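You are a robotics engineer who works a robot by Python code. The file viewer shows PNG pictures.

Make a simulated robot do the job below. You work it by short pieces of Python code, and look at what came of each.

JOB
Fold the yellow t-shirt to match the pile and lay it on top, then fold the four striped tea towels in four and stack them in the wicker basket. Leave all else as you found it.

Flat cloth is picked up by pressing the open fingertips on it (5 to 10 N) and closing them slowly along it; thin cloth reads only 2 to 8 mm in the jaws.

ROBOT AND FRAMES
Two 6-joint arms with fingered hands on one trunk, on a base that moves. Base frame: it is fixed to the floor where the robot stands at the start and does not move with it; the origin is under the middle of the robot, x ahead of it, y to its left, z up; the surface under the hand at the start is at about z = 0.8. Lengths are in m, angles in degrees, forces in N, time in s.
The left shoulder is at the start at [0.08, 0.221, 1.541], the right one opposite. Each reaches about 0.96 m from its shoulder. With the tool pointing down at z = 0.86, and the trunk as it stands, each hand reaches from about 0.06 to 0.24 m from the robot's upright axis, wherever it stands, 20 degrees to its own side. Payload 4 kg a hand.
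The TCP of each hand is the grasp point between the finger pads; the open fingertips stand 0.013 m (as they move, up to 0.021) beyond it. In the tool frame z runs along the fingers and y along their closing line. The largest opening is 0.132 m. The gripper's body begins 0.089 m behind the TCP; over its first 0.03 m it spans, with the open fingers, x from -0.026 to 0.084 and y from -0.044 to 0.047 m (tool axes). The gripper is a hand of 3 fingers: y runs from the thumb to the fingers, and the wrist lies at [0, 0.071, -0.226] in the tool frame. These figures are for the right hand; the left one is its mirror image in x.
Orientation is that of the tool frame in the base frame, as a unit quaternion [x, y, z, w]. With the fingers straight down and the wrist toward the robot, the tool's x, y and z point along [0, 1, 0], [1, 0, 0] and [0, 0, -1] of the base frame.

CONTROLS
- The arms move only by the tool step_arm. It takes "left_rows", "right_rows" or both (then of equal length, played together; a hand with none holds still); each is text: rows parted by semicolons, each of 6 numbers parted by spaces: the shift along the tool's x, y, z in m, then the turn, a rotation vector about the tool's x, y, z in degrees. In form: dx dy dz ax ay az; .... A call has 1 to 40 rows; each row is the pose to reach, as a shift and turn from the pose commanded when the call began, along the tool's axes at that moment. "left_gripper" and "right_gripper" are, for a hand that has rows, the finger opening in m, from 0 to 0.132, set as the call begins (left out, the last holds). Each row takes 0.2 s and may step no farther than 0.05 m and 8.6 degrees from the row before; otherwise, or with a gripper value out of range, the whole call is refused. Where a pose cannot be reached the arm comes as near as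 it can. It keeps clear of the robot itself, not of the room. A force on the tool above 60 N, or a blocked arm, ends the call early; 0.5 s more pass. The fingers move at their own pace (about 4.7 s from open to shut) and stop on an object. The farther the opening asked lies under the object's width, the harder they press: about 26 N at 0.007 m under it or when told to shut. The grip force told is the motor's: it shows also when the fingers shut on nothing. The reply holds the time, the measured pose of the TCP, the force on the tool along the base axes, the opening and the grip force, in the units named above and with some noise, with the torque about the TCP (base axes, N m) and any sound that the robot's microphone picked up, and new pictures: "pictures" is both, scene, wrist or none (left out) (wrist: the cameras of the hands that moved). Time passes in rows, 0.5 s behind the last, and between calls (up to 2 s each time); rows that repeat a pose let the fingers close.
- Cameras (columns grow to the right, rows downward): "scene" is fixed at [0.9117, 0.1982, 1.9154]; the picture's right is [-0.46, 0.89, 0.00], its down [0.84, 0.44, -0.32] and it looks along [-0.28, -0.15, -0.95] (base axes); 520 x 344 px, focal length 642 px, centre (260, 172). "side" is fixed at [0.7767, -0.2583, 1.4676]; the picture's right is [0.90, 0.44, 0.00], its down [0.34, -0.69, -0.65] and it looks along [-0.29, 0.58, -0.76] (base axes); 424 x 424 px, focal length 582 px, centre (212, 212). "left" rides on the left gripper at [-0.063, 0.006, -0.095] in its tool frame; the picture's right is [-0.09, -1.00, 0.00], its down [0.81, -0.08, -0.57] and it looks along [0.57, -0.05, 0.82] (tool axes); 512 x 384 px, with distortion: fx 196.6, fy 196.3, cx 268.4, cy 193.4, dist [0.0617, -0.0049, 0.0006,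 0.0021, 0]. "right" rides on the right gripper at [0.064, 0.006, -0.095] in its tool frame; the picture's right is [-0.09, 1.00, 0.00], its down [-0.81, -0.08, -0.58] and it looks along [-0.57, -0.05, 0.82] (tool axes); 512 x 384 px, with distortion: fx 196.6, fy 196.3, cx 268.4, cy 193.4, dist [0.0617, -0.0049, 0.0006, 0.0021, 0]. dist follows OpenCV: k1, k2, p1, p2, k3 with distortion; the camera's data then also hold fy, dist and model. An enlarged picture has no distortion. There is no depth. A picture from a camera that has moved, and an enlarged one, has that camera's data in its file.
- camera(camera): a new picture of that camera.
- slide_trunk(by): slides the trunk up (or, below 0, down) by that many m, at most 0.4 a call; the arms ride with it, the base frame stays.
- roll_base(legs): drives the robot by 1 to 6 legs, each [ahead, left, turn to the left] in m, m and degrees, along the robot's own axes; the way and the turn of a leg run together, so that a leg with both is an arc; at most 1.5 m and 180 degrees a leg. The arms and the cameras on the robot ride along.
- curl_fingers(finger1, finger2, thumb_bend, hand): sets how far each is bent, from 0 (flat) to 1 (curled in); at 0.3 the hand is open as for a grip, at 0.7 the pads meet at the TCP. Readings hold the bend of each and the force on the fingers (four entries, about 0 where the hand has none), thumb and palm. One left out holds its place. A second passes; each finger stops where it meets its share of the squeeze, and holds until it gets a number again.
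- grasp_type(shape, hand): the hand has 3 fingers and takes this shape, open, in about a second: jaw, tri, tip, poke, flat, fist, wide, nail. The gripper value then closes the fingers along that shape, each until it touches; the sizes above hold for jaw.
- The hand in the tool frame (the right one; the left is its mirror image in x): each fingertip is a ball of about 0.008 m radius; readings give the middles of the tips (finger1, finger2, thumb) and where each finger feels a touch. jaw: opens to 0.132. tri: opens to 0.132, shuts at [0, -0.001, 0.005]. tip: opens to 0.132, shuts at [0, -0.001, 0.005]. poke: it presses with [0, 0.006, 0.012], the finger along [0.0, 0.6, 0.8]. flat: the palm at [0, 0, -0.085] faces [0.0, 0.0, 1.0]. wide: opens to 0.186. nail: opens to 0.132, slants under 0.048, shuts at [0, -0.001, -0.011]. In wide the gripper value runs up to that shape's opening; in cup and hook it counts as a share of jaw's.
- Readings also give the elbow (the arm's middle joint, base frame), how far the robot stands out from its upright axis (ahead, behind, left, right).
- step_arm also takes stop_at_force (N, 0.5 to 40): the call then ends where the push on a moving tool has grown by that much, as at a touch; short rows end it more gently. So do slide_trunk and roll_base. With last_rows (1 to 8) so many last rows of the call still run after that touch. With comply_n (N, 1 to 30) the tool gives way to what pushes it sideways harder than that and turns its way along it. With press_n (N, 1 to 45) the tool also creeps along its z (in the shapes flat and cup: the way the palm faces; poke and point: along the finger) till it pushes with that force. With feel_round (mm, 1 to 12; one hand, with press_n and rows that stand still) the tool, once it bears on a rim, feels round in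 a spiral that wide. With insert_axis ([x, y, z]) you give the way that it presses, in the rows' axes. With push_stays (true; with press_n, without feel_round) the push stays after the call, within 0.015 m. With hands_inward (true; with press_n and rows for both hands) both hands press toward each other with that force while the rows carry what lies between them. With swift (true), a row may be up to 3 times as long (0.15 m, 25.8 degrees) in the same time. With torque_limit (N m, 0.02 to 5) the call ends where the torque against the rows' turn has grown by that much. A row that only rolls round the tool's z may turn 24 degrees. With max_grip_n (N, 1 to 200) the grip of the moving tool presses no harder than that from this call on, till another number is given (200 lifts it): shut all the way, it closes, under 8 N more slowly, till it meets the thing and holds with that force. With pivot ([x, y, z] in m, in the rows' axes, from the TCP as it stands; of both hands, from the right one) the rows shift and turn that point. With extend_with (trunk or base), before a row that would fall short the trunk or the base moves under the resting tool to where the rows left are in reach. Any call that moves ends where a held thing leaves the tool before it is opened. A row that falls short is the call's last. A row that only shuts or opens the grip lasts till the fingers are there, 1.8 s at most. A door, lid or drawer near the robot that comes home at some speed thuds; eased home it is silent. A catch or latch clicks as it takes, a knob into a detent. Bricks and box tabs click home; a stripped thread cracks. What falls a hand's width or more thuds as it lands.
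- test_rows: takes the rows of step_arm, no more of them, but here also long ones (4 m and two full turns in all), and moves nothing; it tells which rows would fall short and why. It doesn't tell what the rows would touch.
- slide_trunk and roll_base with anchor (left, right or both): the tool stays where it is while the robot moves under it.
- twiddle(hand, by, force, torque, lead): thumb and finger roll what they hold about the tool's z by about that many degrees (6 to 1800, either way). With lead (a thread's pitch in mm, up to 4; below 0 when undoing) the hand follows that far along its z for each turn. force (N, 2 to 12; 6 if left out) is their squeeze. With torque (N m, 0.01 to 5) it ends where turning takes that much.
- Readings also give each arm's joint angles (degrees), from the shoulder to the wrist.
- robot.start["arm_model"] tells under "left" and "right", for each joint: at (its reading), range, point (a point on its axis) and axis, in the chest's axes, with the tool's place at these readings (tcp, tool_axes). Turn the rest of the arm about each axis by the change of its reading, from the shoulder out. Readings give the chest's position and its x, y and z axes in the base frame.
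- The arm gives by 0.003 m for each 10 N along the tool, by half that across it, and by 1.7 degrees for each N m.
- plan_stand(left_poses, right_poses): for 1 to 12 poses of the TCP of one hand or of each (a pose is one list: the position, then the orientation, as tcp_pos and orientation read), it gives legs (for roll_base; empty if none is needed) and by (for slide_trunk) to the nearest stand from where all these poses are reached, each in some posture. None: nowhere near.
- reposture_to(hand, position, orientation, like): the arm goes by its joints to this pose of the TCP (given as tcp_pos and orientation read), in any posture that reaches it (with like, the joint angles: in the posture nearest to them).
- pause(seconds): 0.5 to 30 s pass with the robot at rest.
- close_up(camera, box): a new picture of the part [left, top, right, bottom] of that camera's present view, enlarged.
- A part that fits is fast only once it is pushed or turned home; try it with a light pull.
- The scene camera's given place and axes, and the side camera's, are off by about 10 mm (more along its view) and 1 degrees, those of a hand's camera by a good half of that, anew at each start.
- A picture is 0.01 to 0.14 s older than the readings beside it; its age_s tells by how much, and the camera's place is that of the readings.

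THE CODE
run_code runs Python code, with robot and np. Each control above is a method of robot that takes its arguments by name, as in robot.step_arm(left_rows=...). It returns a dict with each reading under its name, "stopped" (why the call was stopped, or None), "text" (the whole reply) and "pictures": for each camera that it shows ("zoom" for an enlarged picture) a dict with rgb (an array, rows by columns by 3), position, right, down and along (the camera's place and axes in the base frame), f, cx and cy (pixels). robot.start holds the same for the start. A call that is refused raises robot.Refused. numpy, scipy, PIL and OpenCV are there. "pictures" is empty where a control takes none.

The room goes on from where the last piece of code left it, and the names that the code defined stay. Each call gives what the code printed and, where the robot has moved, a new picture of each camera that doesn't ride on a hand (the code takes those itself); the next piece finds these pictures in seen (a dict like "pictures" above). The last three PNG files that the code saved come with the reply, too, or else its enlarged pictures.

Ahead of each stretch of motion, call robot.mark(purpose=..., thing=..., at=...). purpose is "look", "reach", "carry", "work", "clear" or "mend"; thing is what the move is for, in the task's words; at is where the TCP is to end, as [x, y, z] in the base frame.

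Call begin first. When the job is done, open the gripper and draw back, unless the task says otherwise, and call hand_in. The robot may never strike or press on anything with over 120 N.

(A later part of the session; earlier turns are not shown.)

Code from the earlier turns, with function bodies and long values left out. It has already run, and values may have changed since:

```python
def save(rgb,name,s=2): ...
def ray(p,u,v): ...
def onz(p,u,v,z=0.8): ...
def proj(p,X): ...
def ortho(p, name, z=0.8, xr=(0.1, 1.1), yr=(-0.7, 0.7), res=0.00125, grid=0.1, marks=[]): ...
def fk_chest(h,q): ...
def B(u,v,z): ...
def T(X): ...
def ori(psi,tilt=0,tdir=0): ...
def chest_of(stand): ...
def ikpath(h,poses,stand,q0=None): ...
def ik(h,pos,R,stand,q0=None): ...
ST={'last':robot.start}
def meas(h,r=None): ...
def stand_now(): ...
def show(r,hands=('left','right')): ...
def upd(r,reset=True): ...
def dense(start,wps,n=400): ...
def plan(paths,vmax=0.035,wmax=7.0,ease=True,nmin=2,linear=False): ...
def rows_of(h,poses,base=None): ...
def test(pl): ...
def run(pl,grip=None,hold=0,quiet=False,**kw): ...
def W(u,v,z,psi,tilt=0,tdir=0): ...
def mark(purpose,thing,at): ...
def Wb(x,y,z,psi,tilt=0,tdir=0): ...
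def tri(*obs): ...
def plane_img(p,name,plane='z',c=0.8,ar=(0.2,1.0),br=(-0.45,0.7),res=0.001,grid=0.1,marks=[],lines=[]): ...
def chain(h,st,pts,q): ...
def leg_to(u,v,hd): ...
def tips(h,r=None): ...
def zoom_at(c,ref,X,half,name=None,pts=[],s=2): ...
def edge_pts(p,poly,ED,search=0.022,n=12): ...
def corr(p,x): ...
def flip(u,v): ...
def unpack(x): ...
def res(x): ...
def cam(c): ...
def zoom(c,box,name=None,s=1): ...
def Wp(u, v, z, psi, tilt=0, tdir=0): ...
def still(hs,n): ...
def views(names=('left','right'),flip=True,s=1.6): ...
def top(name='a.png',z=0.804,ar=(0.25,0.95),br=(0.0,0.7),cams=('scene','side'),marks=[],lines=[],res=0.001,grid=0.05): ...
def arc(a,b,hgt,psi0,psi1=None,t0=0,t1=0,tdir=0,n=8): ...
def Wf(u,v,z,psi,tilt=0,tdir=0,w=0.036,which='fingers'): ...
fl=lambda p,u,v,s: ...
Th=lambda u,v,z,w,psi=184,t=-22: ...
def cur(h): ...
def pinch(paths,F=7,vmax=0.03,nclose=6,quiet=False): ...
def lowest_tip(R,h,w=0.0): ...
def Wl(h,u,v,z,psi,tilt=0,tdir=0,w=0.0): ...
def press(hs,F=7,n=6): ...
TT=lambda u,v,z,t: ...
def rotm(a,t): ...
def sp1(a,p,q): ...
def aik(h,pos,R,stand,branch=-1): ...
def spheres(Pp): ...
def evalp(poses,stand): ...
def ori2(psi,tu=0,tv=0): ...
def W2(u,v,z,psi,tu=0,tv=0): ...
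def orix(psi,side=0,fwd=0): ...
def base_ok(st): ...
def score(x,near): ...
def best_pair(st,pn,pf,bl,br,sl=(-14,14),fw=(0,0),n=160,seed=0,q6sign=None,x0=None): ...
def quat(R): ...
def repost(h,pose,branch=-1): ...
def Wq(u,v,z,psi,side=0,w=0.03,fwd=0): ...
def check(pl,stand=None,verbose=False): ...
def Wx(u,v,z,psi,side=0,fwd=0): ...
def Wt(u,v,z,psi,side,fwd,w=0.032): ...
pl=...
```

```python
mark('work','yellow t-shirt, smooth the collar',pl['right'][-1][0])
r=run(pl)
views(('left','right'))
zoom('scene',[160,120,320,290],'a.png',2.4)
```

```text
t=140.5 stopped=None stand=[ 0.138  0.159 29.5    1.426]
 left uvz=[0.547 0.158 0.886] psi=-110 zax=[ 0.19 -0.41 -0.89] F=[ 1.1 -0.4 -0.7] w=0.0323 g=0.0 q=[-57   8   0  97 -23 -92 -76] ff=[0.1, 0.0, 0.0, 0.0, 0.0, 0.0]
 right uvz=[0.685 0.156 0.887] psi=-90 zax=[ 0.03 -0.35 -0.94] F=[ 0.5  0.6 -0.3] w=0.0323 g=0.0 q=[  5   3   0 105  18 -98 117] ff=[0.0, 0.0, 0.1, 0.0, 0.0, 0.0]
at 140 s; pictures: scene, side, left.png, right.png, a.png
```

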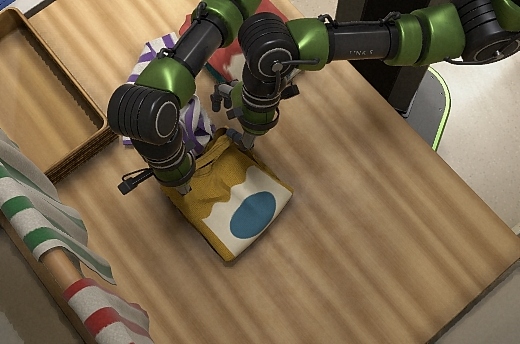

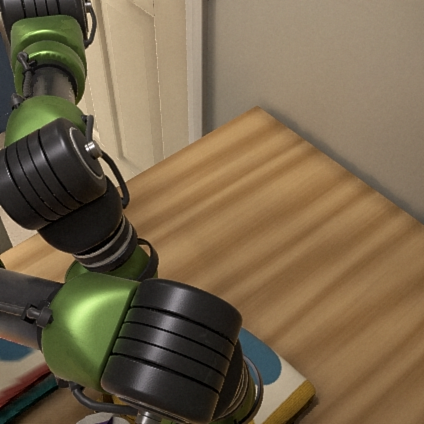

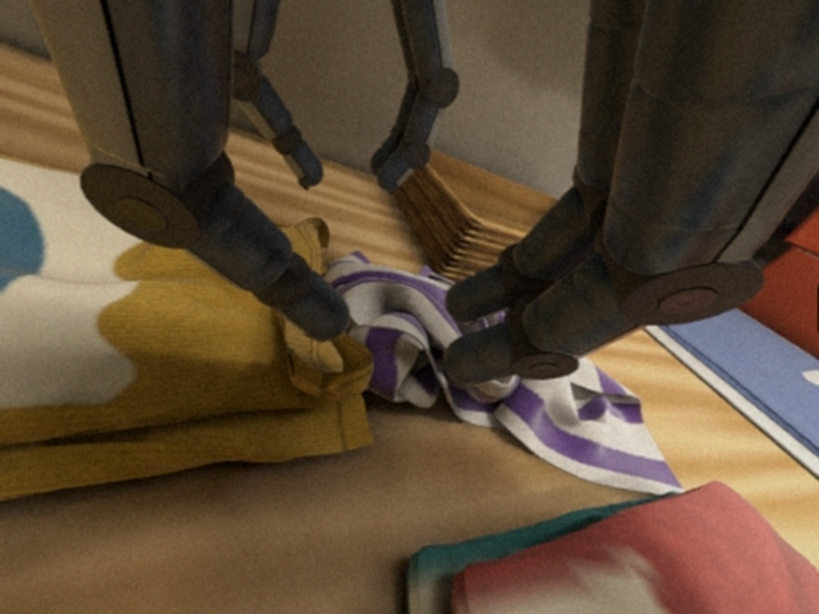

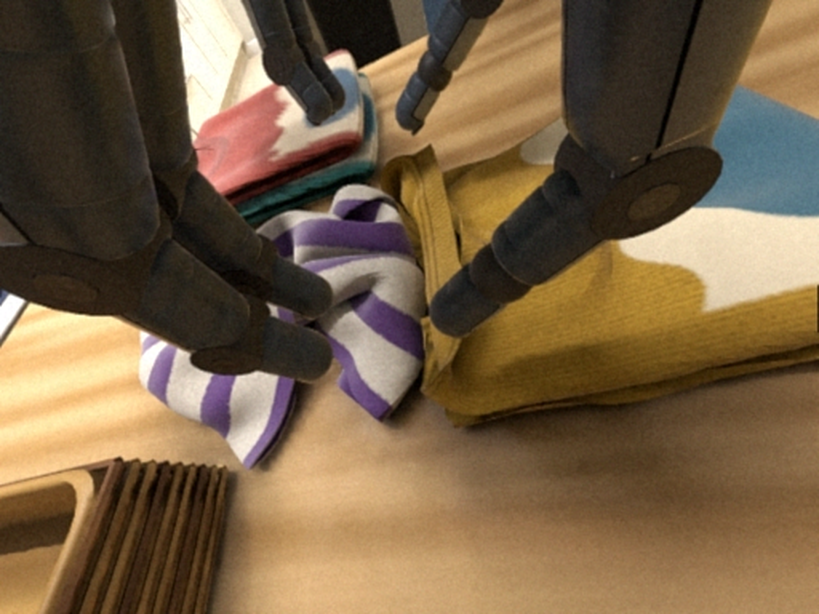

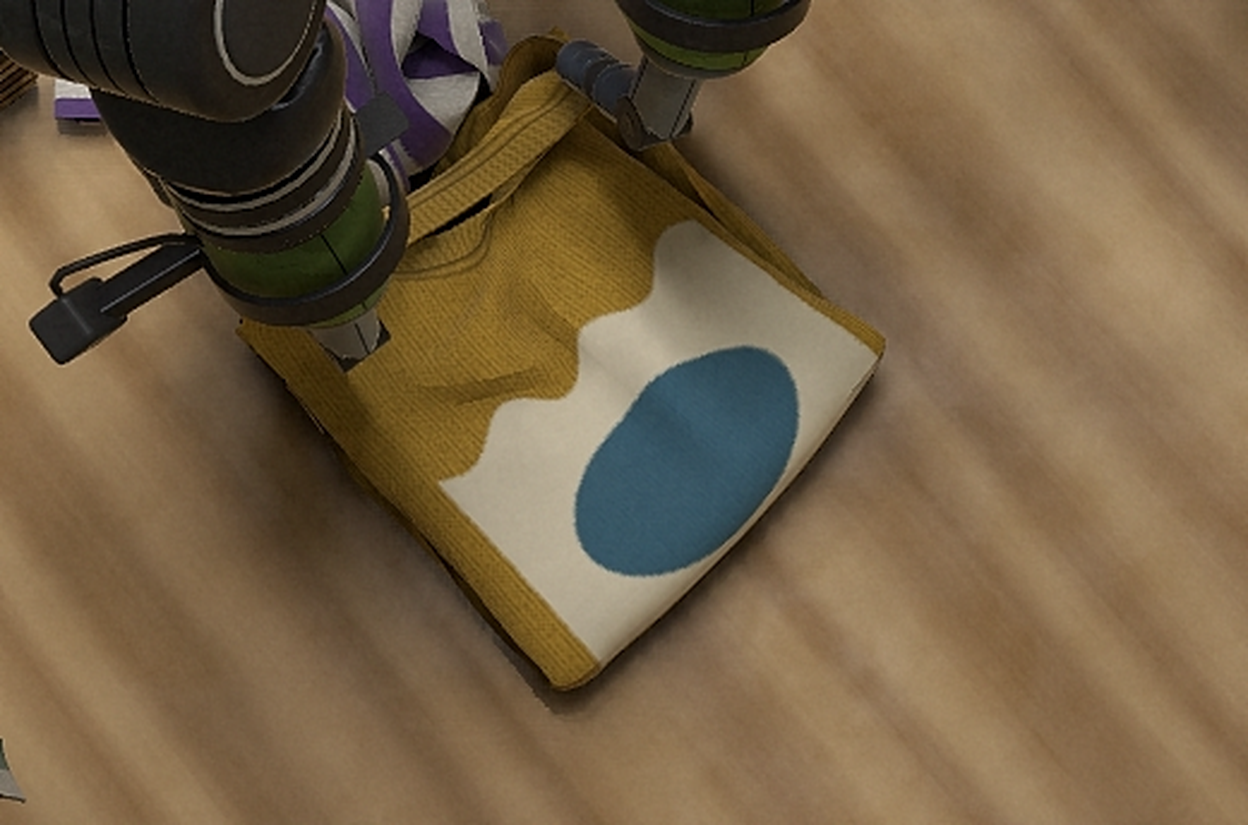

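```python
aL=Wq(0.56,0.32,0.885,-112,12,0.04); aR=Wq(0.682,0.322,0.885,-92,-4,0.04)
pl=plan({'left':[aL],'right':[aR]})
check(pl); 
mark('reach','yellow t-shirt, fold edge',B(0.682,0.322,0.816))
r=run(pl,grip={'left':0.04,'right':0.04})
views(('left','right'))
top('a.png',z=0.82,ar=(0.45,0.8),br=(0.05,0.45),res=0.0006,cams=('scene','side'),marks=[T(t)[:2] for t in tips('left')+tips('right')])
```

```text
row 0 [17.577 -0.006  0.187] [-57   8   0  97 -23 -93 -77] [  5   4   0 104  19 -97 118]
  row 1 [19.054 -0.001  0.186] [-55   7   0  98 -25 -93 -80] [  3   5   0 102  21 -96 121]
rows 7 joint margin 18, arm gap -0.006, wall gap 0.181, largest joint step 4
t=142.9 stopped=None stand=[ 0.138  0.159 29.5    1.426]
 left uvz=[0.56  0.32  0.891] psi=-112 zax=[ 0.17 -0.14 -0.98] F=[ 0.5 -0.2 -0.4] w=0.0399 g=0.1 q=[-44   5   0 102 -34 -90 -98] ff=[0.1, 0.0, 0.0, 0.0, 0.0, 0.0]
 right uvz=[0.681 0.322 0.89 ] psi=-92 zax=[-0.07 -0.04 -1.  ] F=[ 0.5 -0.2 -0.2] w=0.0399 g=0.1 q=[ -5  12   0  93  32 -84 130] ff=[0.0, 0.0, 0.0, 0.0, 0.0, 0.0]
at 143 s; pictures: scene, side, left.png, right.png, a.png
```

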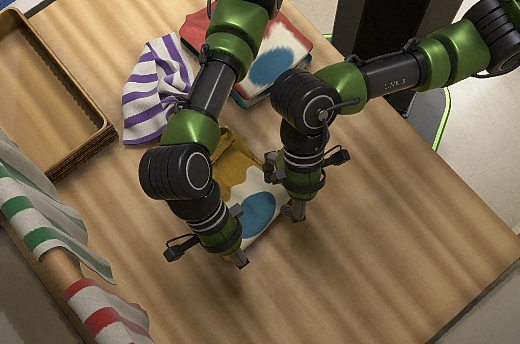

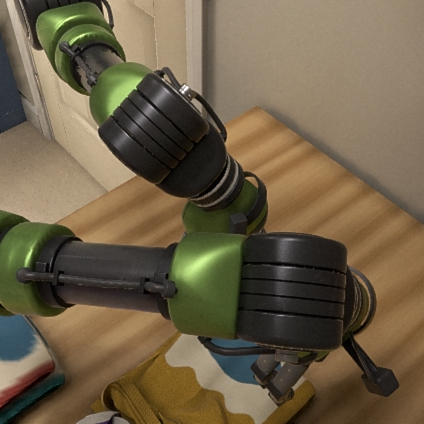

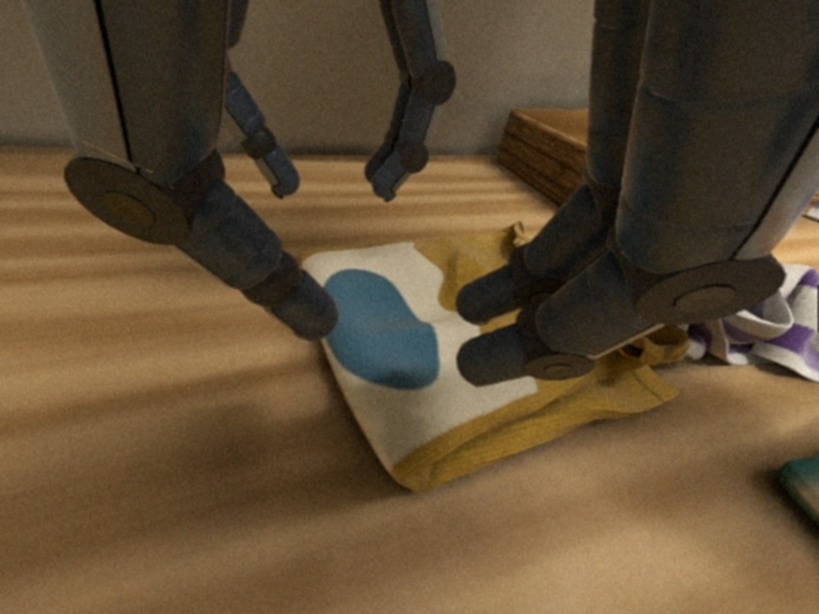

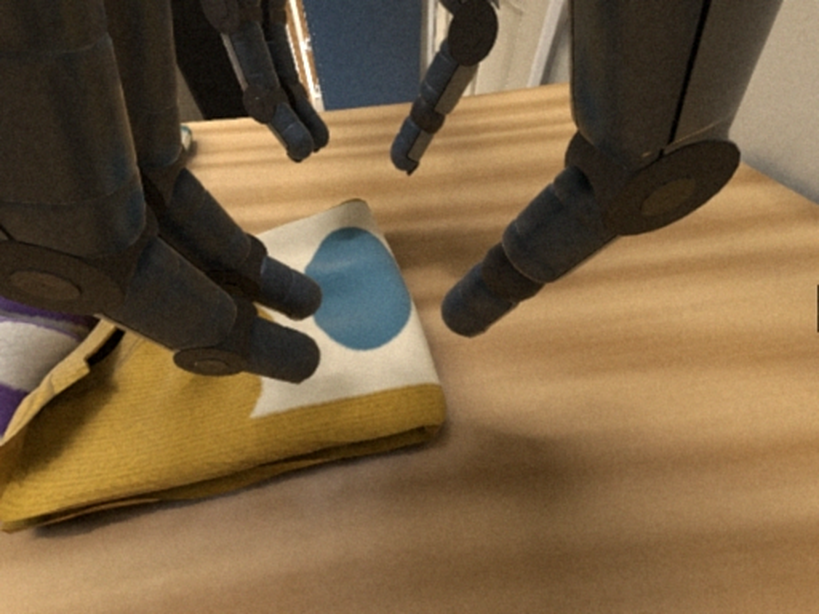

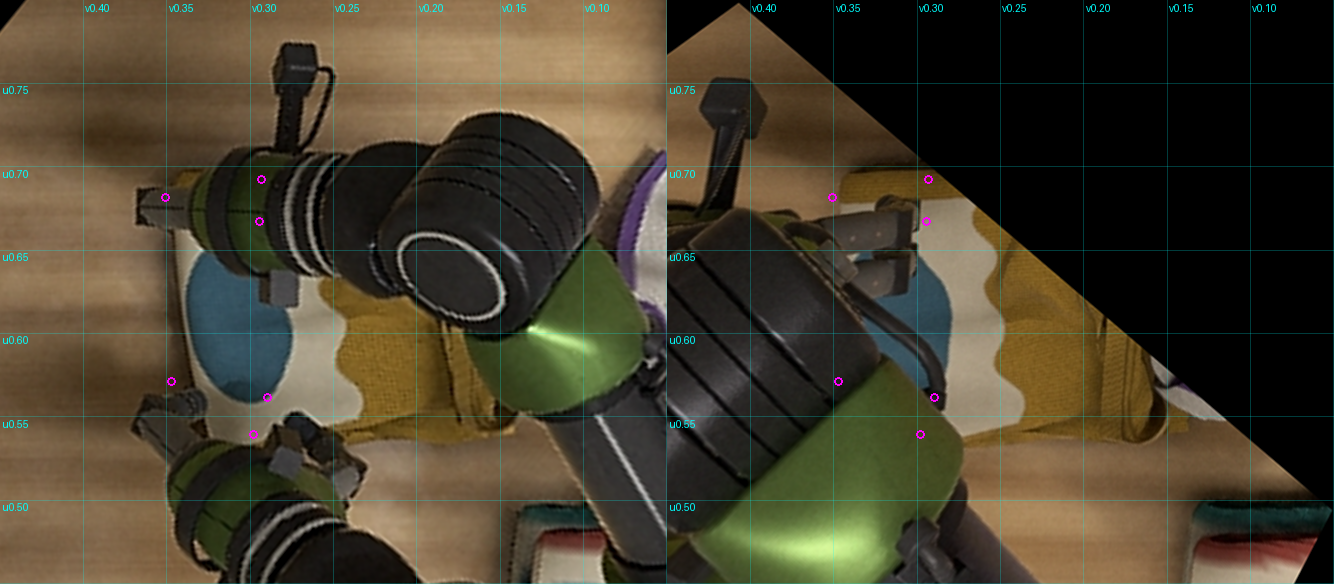

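```python
aL=Wq(0.560,0.317,0.816,-106,12,0.034); aR=Wq(0.674,0.326,0.816,-88,-6,0.034)
pl=plan({'left':[aL],'right':[aR]},vmax=0.02)
check(pl)
r=run(pl,grip={'left':0.034,'right':0.034},quiet=True)
r=press(('left','right'),7,5)
r=run(still(('left','right'),6),grip={'left':0.0,'right':0.0},press_n=7)
views(('left','right'))
```

```text
rows 6 joint margin 25, arm gap 0.005, wall gap 0.182, largest joint step 3
t=145.9 stopped=None stand=[ 0.138  0.159 29.5    1.426]
 left uvz=[0.56  0.316 0.822] psi=-106 zax=[ 0.18 -0.13 -0.97] F=[-0.4  1.   5.3] w=0.0349 g=0.0 q=[-45   5   0  90 -36 -84 -86] ff=[0.0, 0.1, 0.0, 0.0, 0.0, 0.1]
 right uvz=[0.674 0.327 0.821] psi=-88 zax=[-0.1  -0.06 -0.99] F=[ 2.1 -0.2  7. ] w=0.0330 g=0.0 q=[ -5  13   0  80  34 -78 122] ff=[0.0, 0.0, 0.0, 0.0, 0.0, 0.1]
t=148.9 stopped=None stand=[ 0.138  0.159 29.5    1.426]
 left uvz=[0.562 0.315 0.821] psi=-106 zax=[ 0.18 -0.14 -0.97] F=[ 0.4 -1.2  6.4] w=0.0042 g=25.9 q=[-45   5   0  90 -36 -84 -85] ff=[0.0, 0.1, 0.0, 0.0, 0.0, 0.0]
 right uvz=[0.673 0.326 0.82 ] psi=-88 zax=[-0.11 -0.06 -0.99] F=[-0.9 -1.2  7.2] w=0.0099 g=26.7 q=[ -5  13   0  80  34 -78 122] ff=[0.0, 0.0, 0.0, 0.0, 0.0, 0.0]
at 149 s; pictures: scene, side, left.png, right.png
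```

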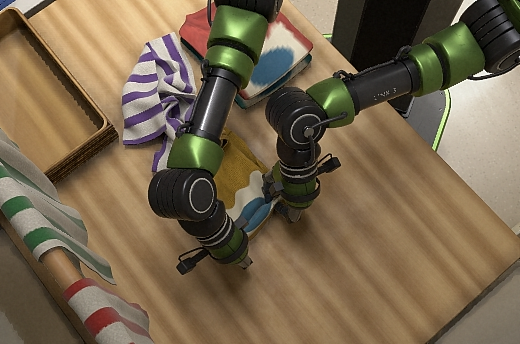

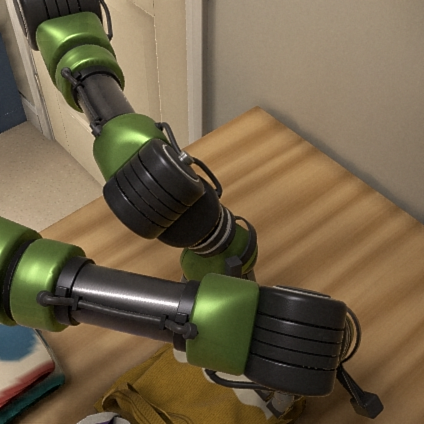

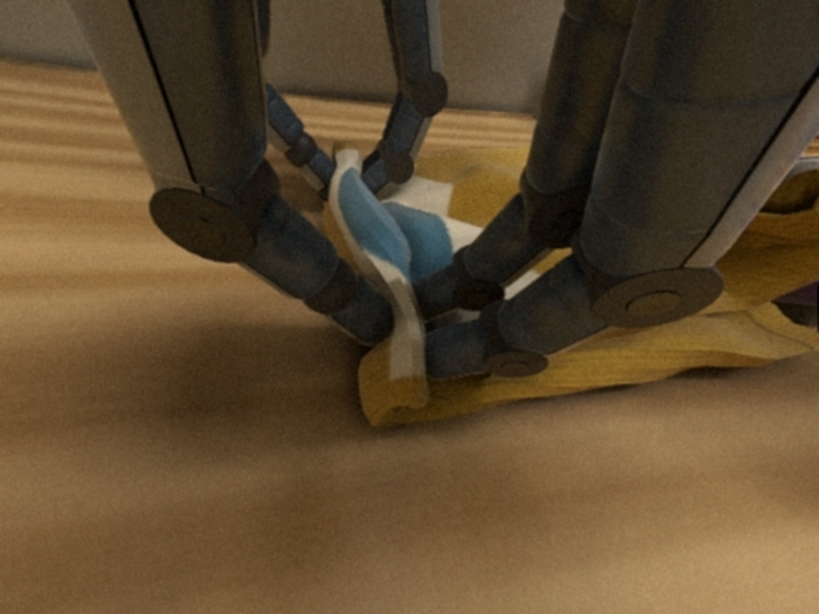

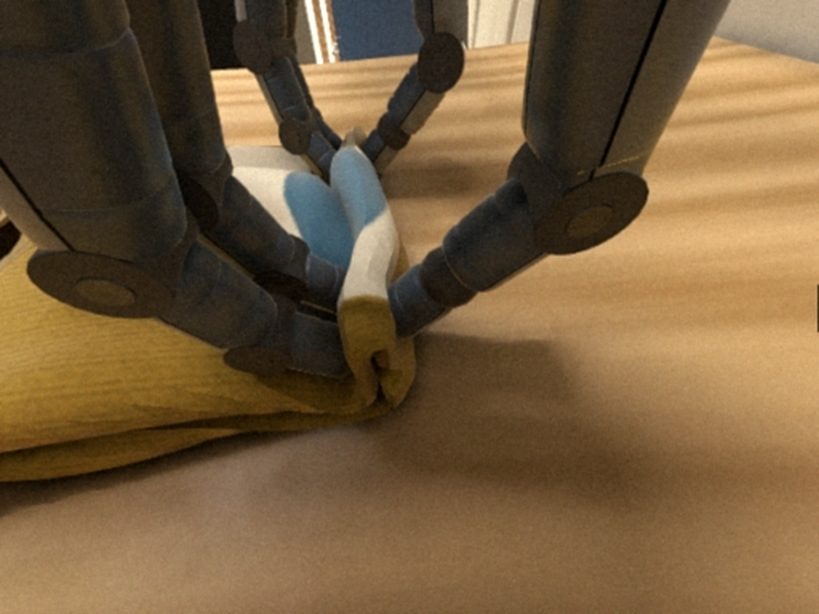

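```python
pl=plan({'left':[Wx(0.561,0.305,0.87,-107,14,0),Wx(0.561,0.285,0.925,-108,18,4)],'right':[Wx(0.674,0.313,0.87,-89,-4,0),Wx(0.674,0.291,0.925,-90,0,4)]},vmax=0.022)
check(pl)
mark('carry','yellow t-shirt',B(0.456,0.1,0.86))
r=run(pl,quiet=True)
r=upd(robot.slide_trunk(by=0.145)); show(r)
views(('left','right'))
zoom('side',[60,120,364,424],'a.png',2)
```

```text
rows 8 joint margin 21, arm gap 0.004, wall gap 0.186, largest joint step 4
t=153.6 stopped=None stand=[ 0.138  0.159 29.5    1.571]
 left uvz=[0.561 0.285 1.067] psi=-108 zax=[ 0.31 -0.03 -0.95] F=[ 0.9  0.8 -0.9] w=0.0038 g=25.7 q=[-54   5   0 104 -46 -95 -88] ff=[0.0, 0.0, 0.1, 0.0, 0.0, 0.0]
 right uvz=[0.673 0.29  1.069] psi=-90 zax=[ 0.    0.07 -1.  ] F=[ 0.  -0.1 -0.5] w=0.0092 g=26.3 q=[  0   6   0 106  37 -86 125] ff=[0.0, 0.0, 0.1, 0.0, 0.0, 0.0]
at 157 s; pictures: scene, side, left.png, right.png, a.png
```

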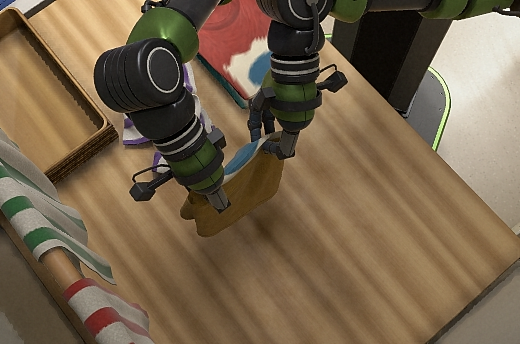

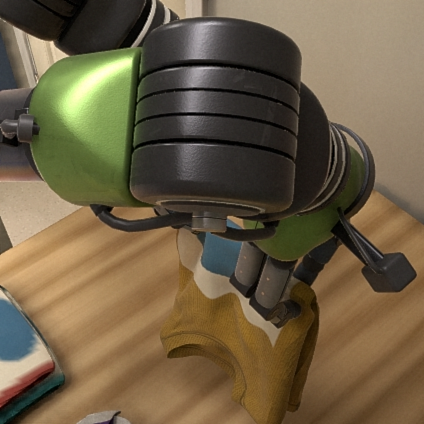

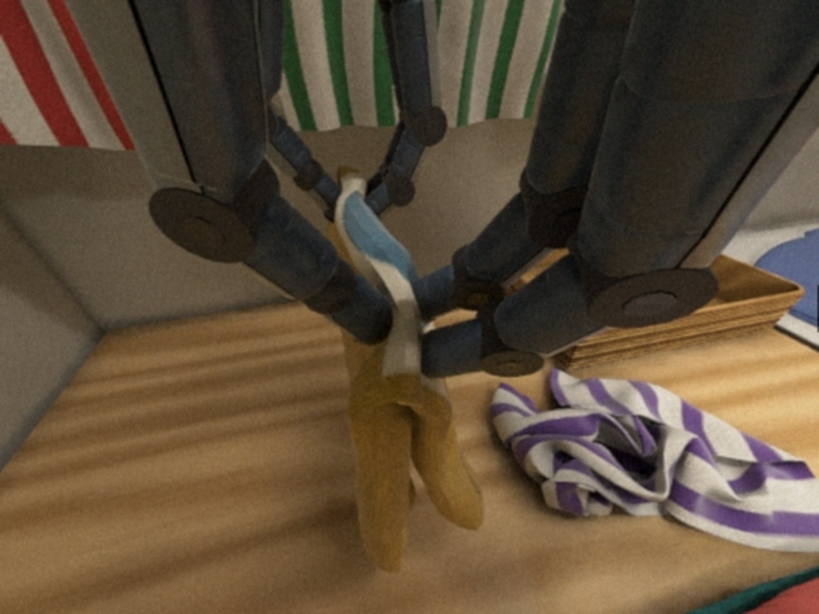

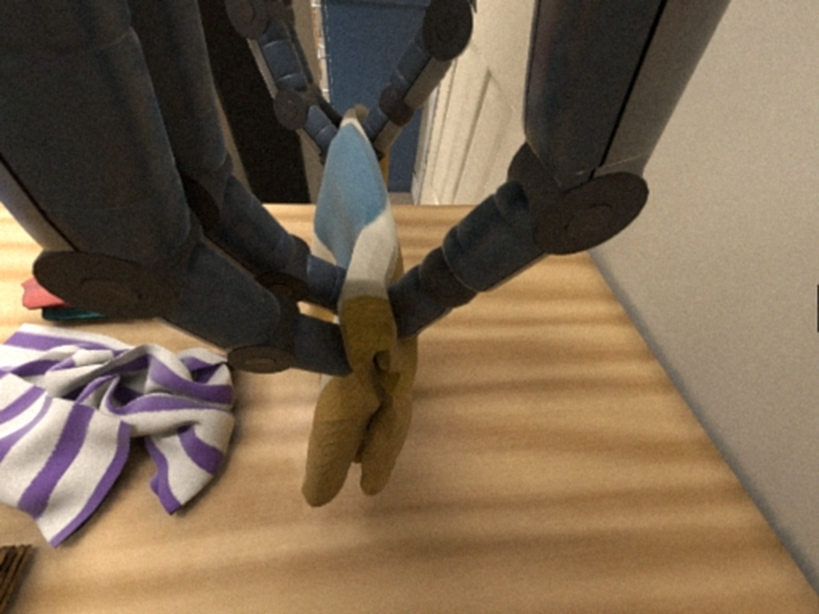

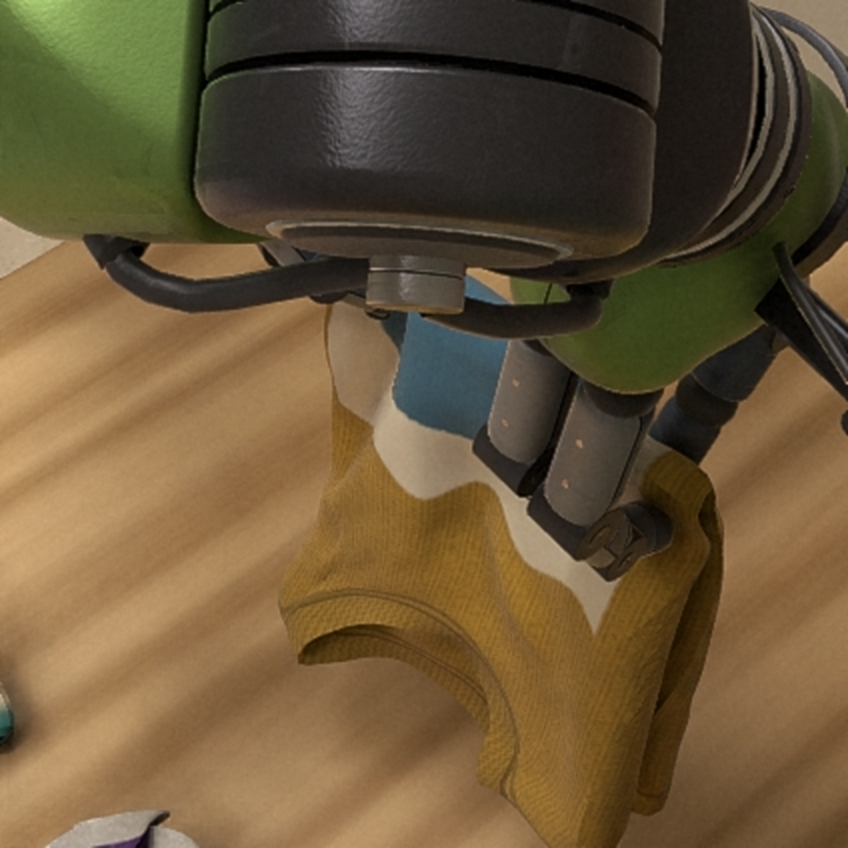

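```python
def laypath():
    L=[Wx(0.349,-0.095,1.065,-115,22,0),Wx(0.349,-0.075,1.025,-114,21,-3),Wx(0.347,0.02,0.935,-112,18,-12),Wx(0.345,0.095,0.868,-110,15,-22)]
    R=[Wx(0.461,-0.090,1.065,-92,-2,0),Wx(0.461,-0.070,1.025,-92,-3,-3),Wx(0.459,0.025,0.935,-91,-5,-12),Wx(0.457,0.100,0.868,-90,-6,-22)]
    return L,R
L_,R_=laypath()
for st in [(-0.07,-0.05,29.5,1.571),(-0.07,-0.1,29.5,1.571),(-0.1,-0.12,29.5,1.571),(-0.12,-0.16,29.5,1.571),(-0.1,-0.1,20,1.571),(-0.1,-0.1,40,1.571)]:
    print(st,[np.round(evalp({'left':a,'right':b},st)[:2],3).tolist() for a,b in zip(L_,R_)])
```

```text
(-0.07, -0.05, 29.5, 1.571) [[11.872, -0.028], [17.869, -0.033], [34.522, 0.002], [33.3, 0.021]]
(-0.07, -0.1, 29.5, 1.571) [[16.6, -0.007], [22.222, -0.008], [38.039, 0.019], [18.8, 0.033]]
(-0.1, -0.12, 29.5, 1.571) [[18.245, -0.004], [23.696, -0.005], [40.062, 0.019], [-5.899, 0.04]]
(-0.12, -0.16, 29.5, 1.571) [[21.697, 0.008], [26.999, 0.007], [41.232, 0.027], [-14.16, 0.041]]
(-0.1, -0.1, 20, 1.571) [[19.06, -0.006], [24.476, -0.008], [41.234, 0.017], [-10.089, 0.038]]
(-0.1, -0.1, 40, 1.571) [[13.28, -0.023], [19.141, -0.026], [35.561, 0.006], [28.251, 0.024]]
at 157 s; pictures: none, as the robot has not moved
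```

```python
r=upd(robot.roll_base(legs=[leg_to(-0.07,-0.09,29.5)])); show(r)
pl=plan({'left':L_[:1],'right':R_[:1]},vmax=0.025)
check(pl); 
r=run(pl,hold=1)
views(('left','right'))
```

```text
t=160.0 stopped=None stand=[-0.071 -0.091 29.5    1.57 ]
 left uvz=[0.355 0.041 1.068] psi=-108 zax=[ 0.31 -0.02 -0.95] F=[1.4 1.  0. ] w=0.0039 g=26.1 q=[-54   5   0 105 -46 -95 -88] ff=[0.0, 0.1, 0.1, 0.1, 0.1, 0.1]
 right uvz=[0.468 0.048 1.07 ] psi=-90 zax=[ 0.01  0.07 -1.  ] F=[-0.3  0.2 -0.7] w=0.0092 g=26.0 q=[  0   6   0 106  37 -87 125] ff=[0.0, 0.0, 0.0, 0.0, 0.0, 0.1]
  row 5 [18.034 -0.005  0.405] [-64   9   0  99 -44 -94 -80] [ 13   1   0 111  39 -97 119]
  row 6 [16.447 -0.009  0.406] [-66  10   0  98 -44 -94 -79] [ 15   0   0 112  39 -99 117]
  row 7 [15.704 -0.011  0.406] [-66  10   0  97 -43 -94 -79] [ 17   0   0 112  39 -99 117]
rows 8 joint margin 16, arm gap -0.011, wall gap 0.403, largest joint step 3
t=162.7 stopped=None stand=[-0.071 -0.091 29.5    1.57 ]
 left uvz=[ 0.35  -0.094  1.064] psi=-115 zax=[ 0.34 -0.15 -0.93] F=[0.9 1.2 0.4] w=0.0038 g=25.6 q=[-67  10   0  98 -44 -95 -78] ff=[0.0, 0.1, 0.1, 0.1, 0.0, 0.1]
 right uvz=[ 0.462 -0.089  1.064] psi=-92 zax=[-0.04  0.01 -1.  ] F=[ 0.3  0.3 -0.5] w=0.0092 g=26.7 q=[ 17  -1   0 114  40 -99 117] ff=[0.0, 0.1, 0.0, 0.0, 0.1, 0.1]
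at 164 s; pictures: scene, side, left.png, right.png
```

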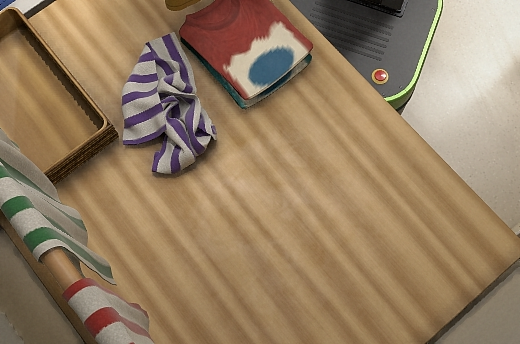

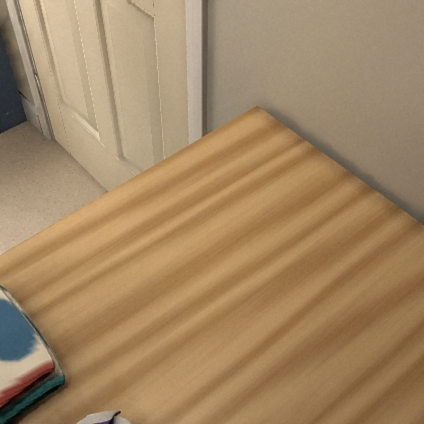

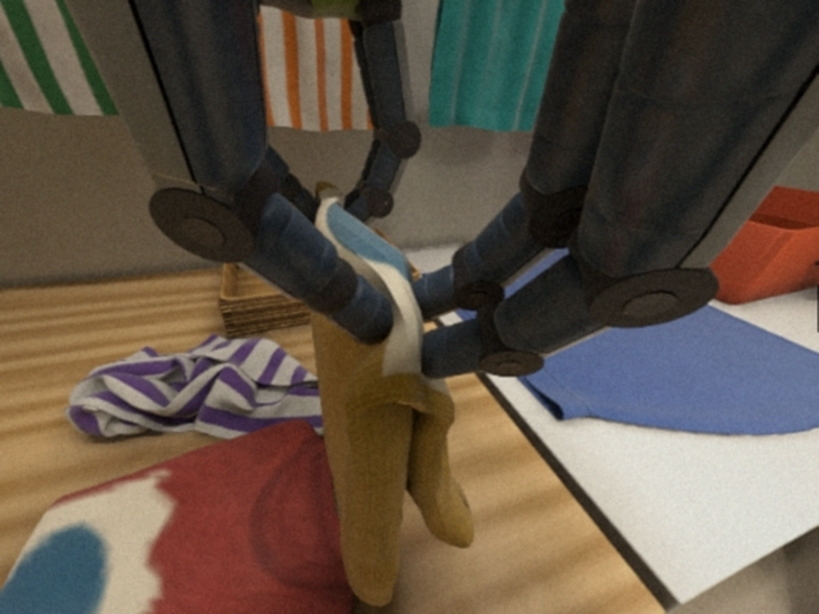

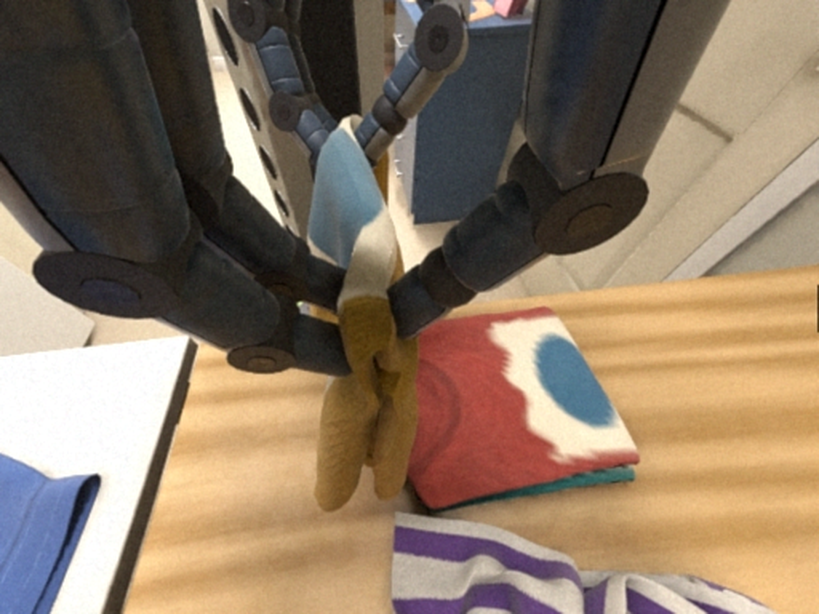

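```python
def onu(p,u_,v_,U0):
    o,d=ray(p,u_,v_); o=T(o); d=T(d); return o+d*(U0-o[0])/d[0]
def onv(p,u_,v_,V0):
    o,d=ray(p,u_,v_); o=T(o); d=T(d); return o+d*(V0-o[1])/d[1]
Lp,Rp=ST['left_pic'],ST['right_pic']
print('hem near',onu(*fl(Lp,372,603,1.6),0.325),'collar near',onu(*fl(Lp,466,546,1.6),0.33))
print('hem far',onu(*fl(Rp,387,498,1.6),0.485),'collar far',onu(*fl(Rp,330,508,1.6),0.48))
zoom('scene',[140,0,240,66],'a.png',1.6)
plane_img(Rp,'b.png','z',0.835,(0.25,0.6),(-0.2,0.2),0.0005,0.05)
```

```text
hem near [ 0.325 -0.081  0.903] collar near [ 0.33  -0.14   0.903]
hem far [ 0.485 -0.093  0.81 ] collar far [ 0.48  -0.151  0.759]
at 164 s; pictures: a.png, b.png
```

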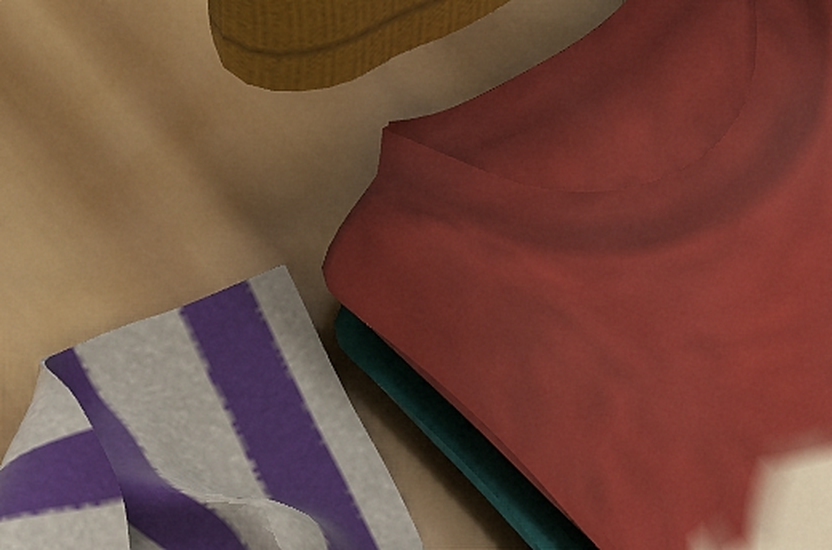

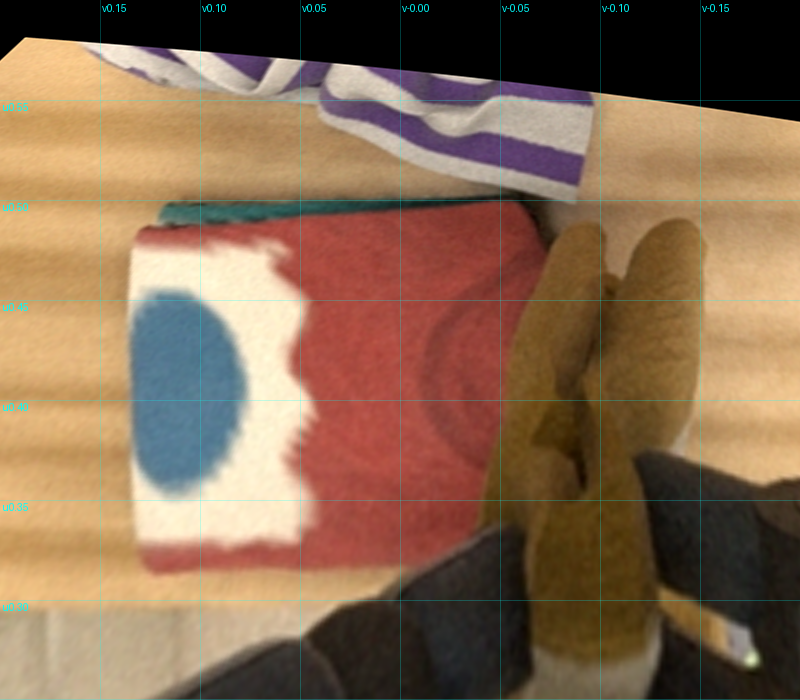

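```python
L_=[Wx(0.349,-0.078,1.028,-114,21,-3),Wx(0.347,0.02,0.958,-112,18,-12),Wx(0.346,0.075,0.90,-111,16,-18),Wx(0.345,0.097,0.870,-110,15,-22)]
R_=[Wx(0.461,-0.073,1.028,-92,-3,-3),Wx(0.459,0.025,0.958,-91,-5,-12),Wx(0.458,0.08,0.90,-90,-6,-18),Wx(0.457,0.102,0.870,-90,-6,-22)]
pl=plan({'left':L_,'right':R_},vmax=0.02)
check(pl)
r=run(pl)
views(('left','right'))
top('a.png',z=0.85,ar=(0.25,0.6),br=(-0.15,0.25),res=0.0006,cams=('scene','side'),lines=[[(0.483,0.133),(0.316,0.127),(0.318,-0.06),(0.35,-0.082),(0.461,-0.082),(0.495,-0.061),(0.483,0.133)]])
```

```text
row 0 [16.781 -0.013  0.405] [-66  10   0  96 -43 -93 -78] [ 16   0   0 111  39 -98 117]
  row 1 [18.601 -0.014  0.404] [-65   9   0  95 -41 -92 -77] [ 15   0   0 109  37 -96 116]
  row 2 [20.87  -0.013  0.404] [-63   8   0  94 -40 -90 -76] [ 12   0   0 106  35 -94 117]
  row 3 [23.045 -0.009  0.404] [-61   7   0  94 -38 -88 -77] [ 10   1   0 103  34 -92 118]
  row 4 [25.19  -0.003  0.403] [-59   6   0  93 -36 -86 -78] [  7   2   0 100  32 -90 119]
rows 16 joint margin 17, arm gap -0.014, wall gap 0.402, largest joint step 8
t=168.3 stopped=None stand=[-0.071 -0.091 29.5    1.57 ]
 left uvz=[0.345 0.098 0.87 ] psi=-110 zax=[ 0.12 -0.43 -0.9 ] F=[ 1.8 -0.3  0.1] w=0.0039 g=25.5 q=[-31   5   0  74 -16 -63 -95] ff=[0.0, 0.0, 0.1, 0.0, 0.0, 0.0]
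 right uvz=[0.457 0.1   0.87 ] psi=-90 zax=[-0.11 -0.38 -0.92] F=[0.7 0.3 0.5] w=0.0091 g=25.8 q=[-15  26   0  45  18 -63 130] ff=[0.0, 0.0, 0.1, 0.1, 0.1, 0.0]
at 168 s; pictures: scene, side, left.png, right.png, a.png
```

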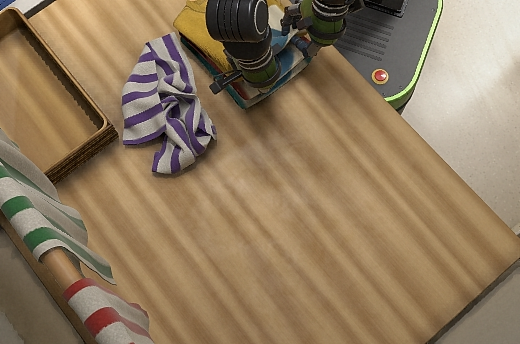

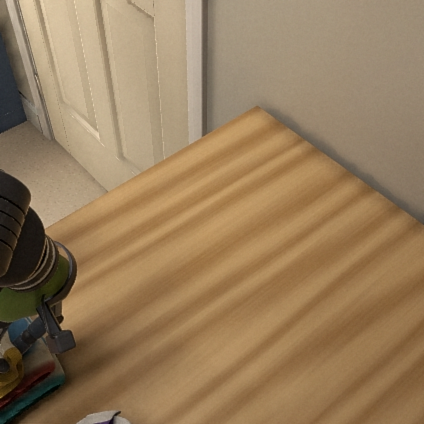

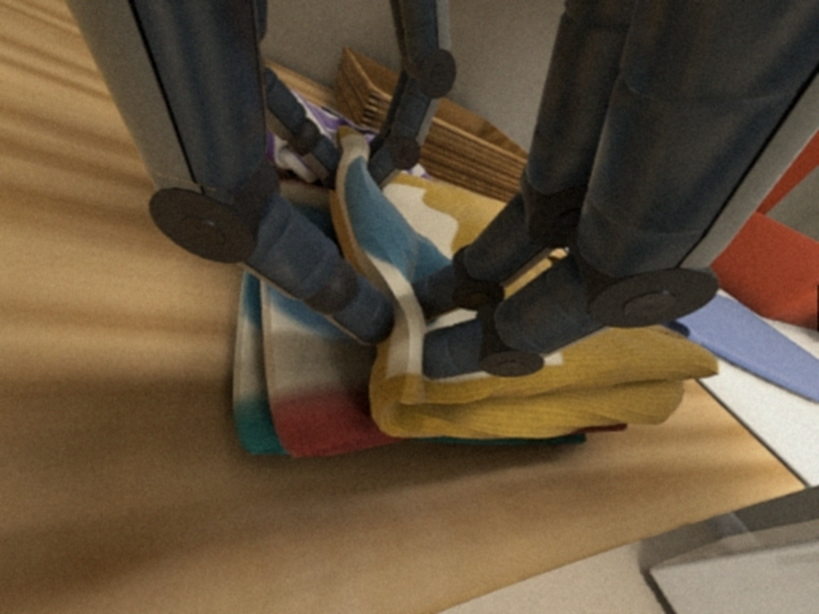

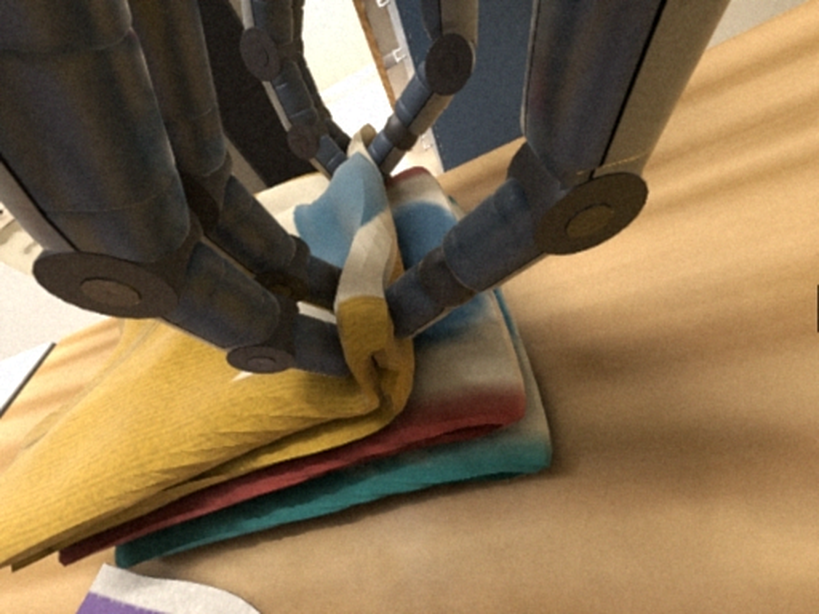

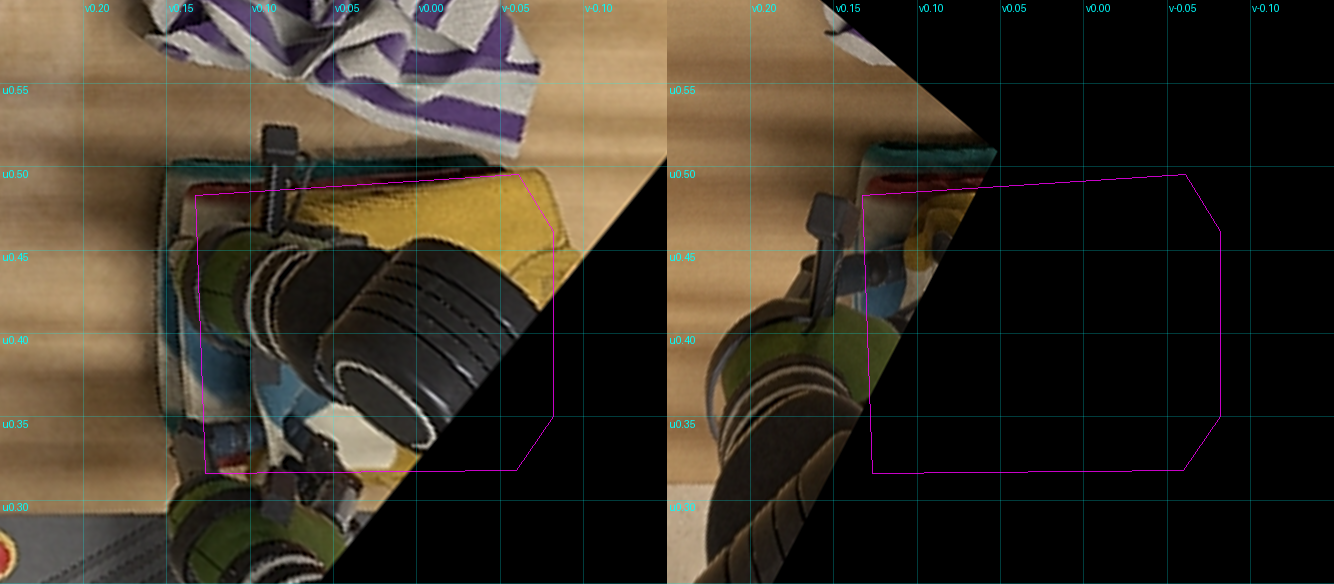

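```python
pl=plan({'left':[Wx(0.348,0.106,0.864,-110,15,-22)],'right':[Wx(0.460,0.110,0.864,-90,-6,-22)]},nmin=3,ease=False)
r=run(pl,quiet=True)
mark('clear','yellow t-shirt',B(0.46,0.16,0.95))
pl=plan({'left':[Wx(0.350,0.114,0.868,-110,15,-15)],'right':[Wx(0.460,0.119,0.868,-90,-6,-15)]},nmin=6,ease=False)
r=run(pl,grip={'left':0.05,'right':0.05},quiet=True)
pl=plan({'left':[Wx(0.355,0.135,0.90,-112,15,-8),Wx(0.35,0.22,0.97,-120,15,0)],'right':[Wx(0.462,0.14,0.90,-90,-5,-8),Wx(0.49,0.13,0.98,-92,0,0)]},vmax=0.025)
check(pl)
r=run(pl)
views(('left','right'))
top('a.png',z=0.85,ar=(0.25,0.6),br=(-0.15,0.25),res=0.0006,cams=('scene','right'),lines=[[(0.483,0.133),(0.316,0.127),(0.318,-0.06),(0.35,-0.082),(0.461,-0.082),(0.495,-0.061),(0.483,0.133)]])
```

```text
rows 8 joint margin 27, arm gap 0.031, wall gap 0.377, largest joint step 7
t=173.7 stopped=None stand=[-0.071 -0.091 29.5    1.57 ]
 left uvz=[0.35 0.22 0.97] psi=-120 zax=[ 0.23 -0.12 -0.97] F=[ 0.3  0.5 -0.7] w=0.0497 g=0.0 q=[ -23   -2    0   97  -27  -62 -115] ff=[0.0, 0.0, 0.0, 0.0, 0.0, 0.0]
 right uvz=[0.49 0.13 0.98] psi=-92 zax=[ 0.  0. -1.] F=[0.2 0.1 0.1] w=0.0511 g=0.0 q=[ -9  15   0  80  31 -69 126] ff=[0.0, 0.0, 0.0, 0.0, 0.0, 0.0]
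at 174 s; pictures: scene, side, left.png, right.png, a.png
```

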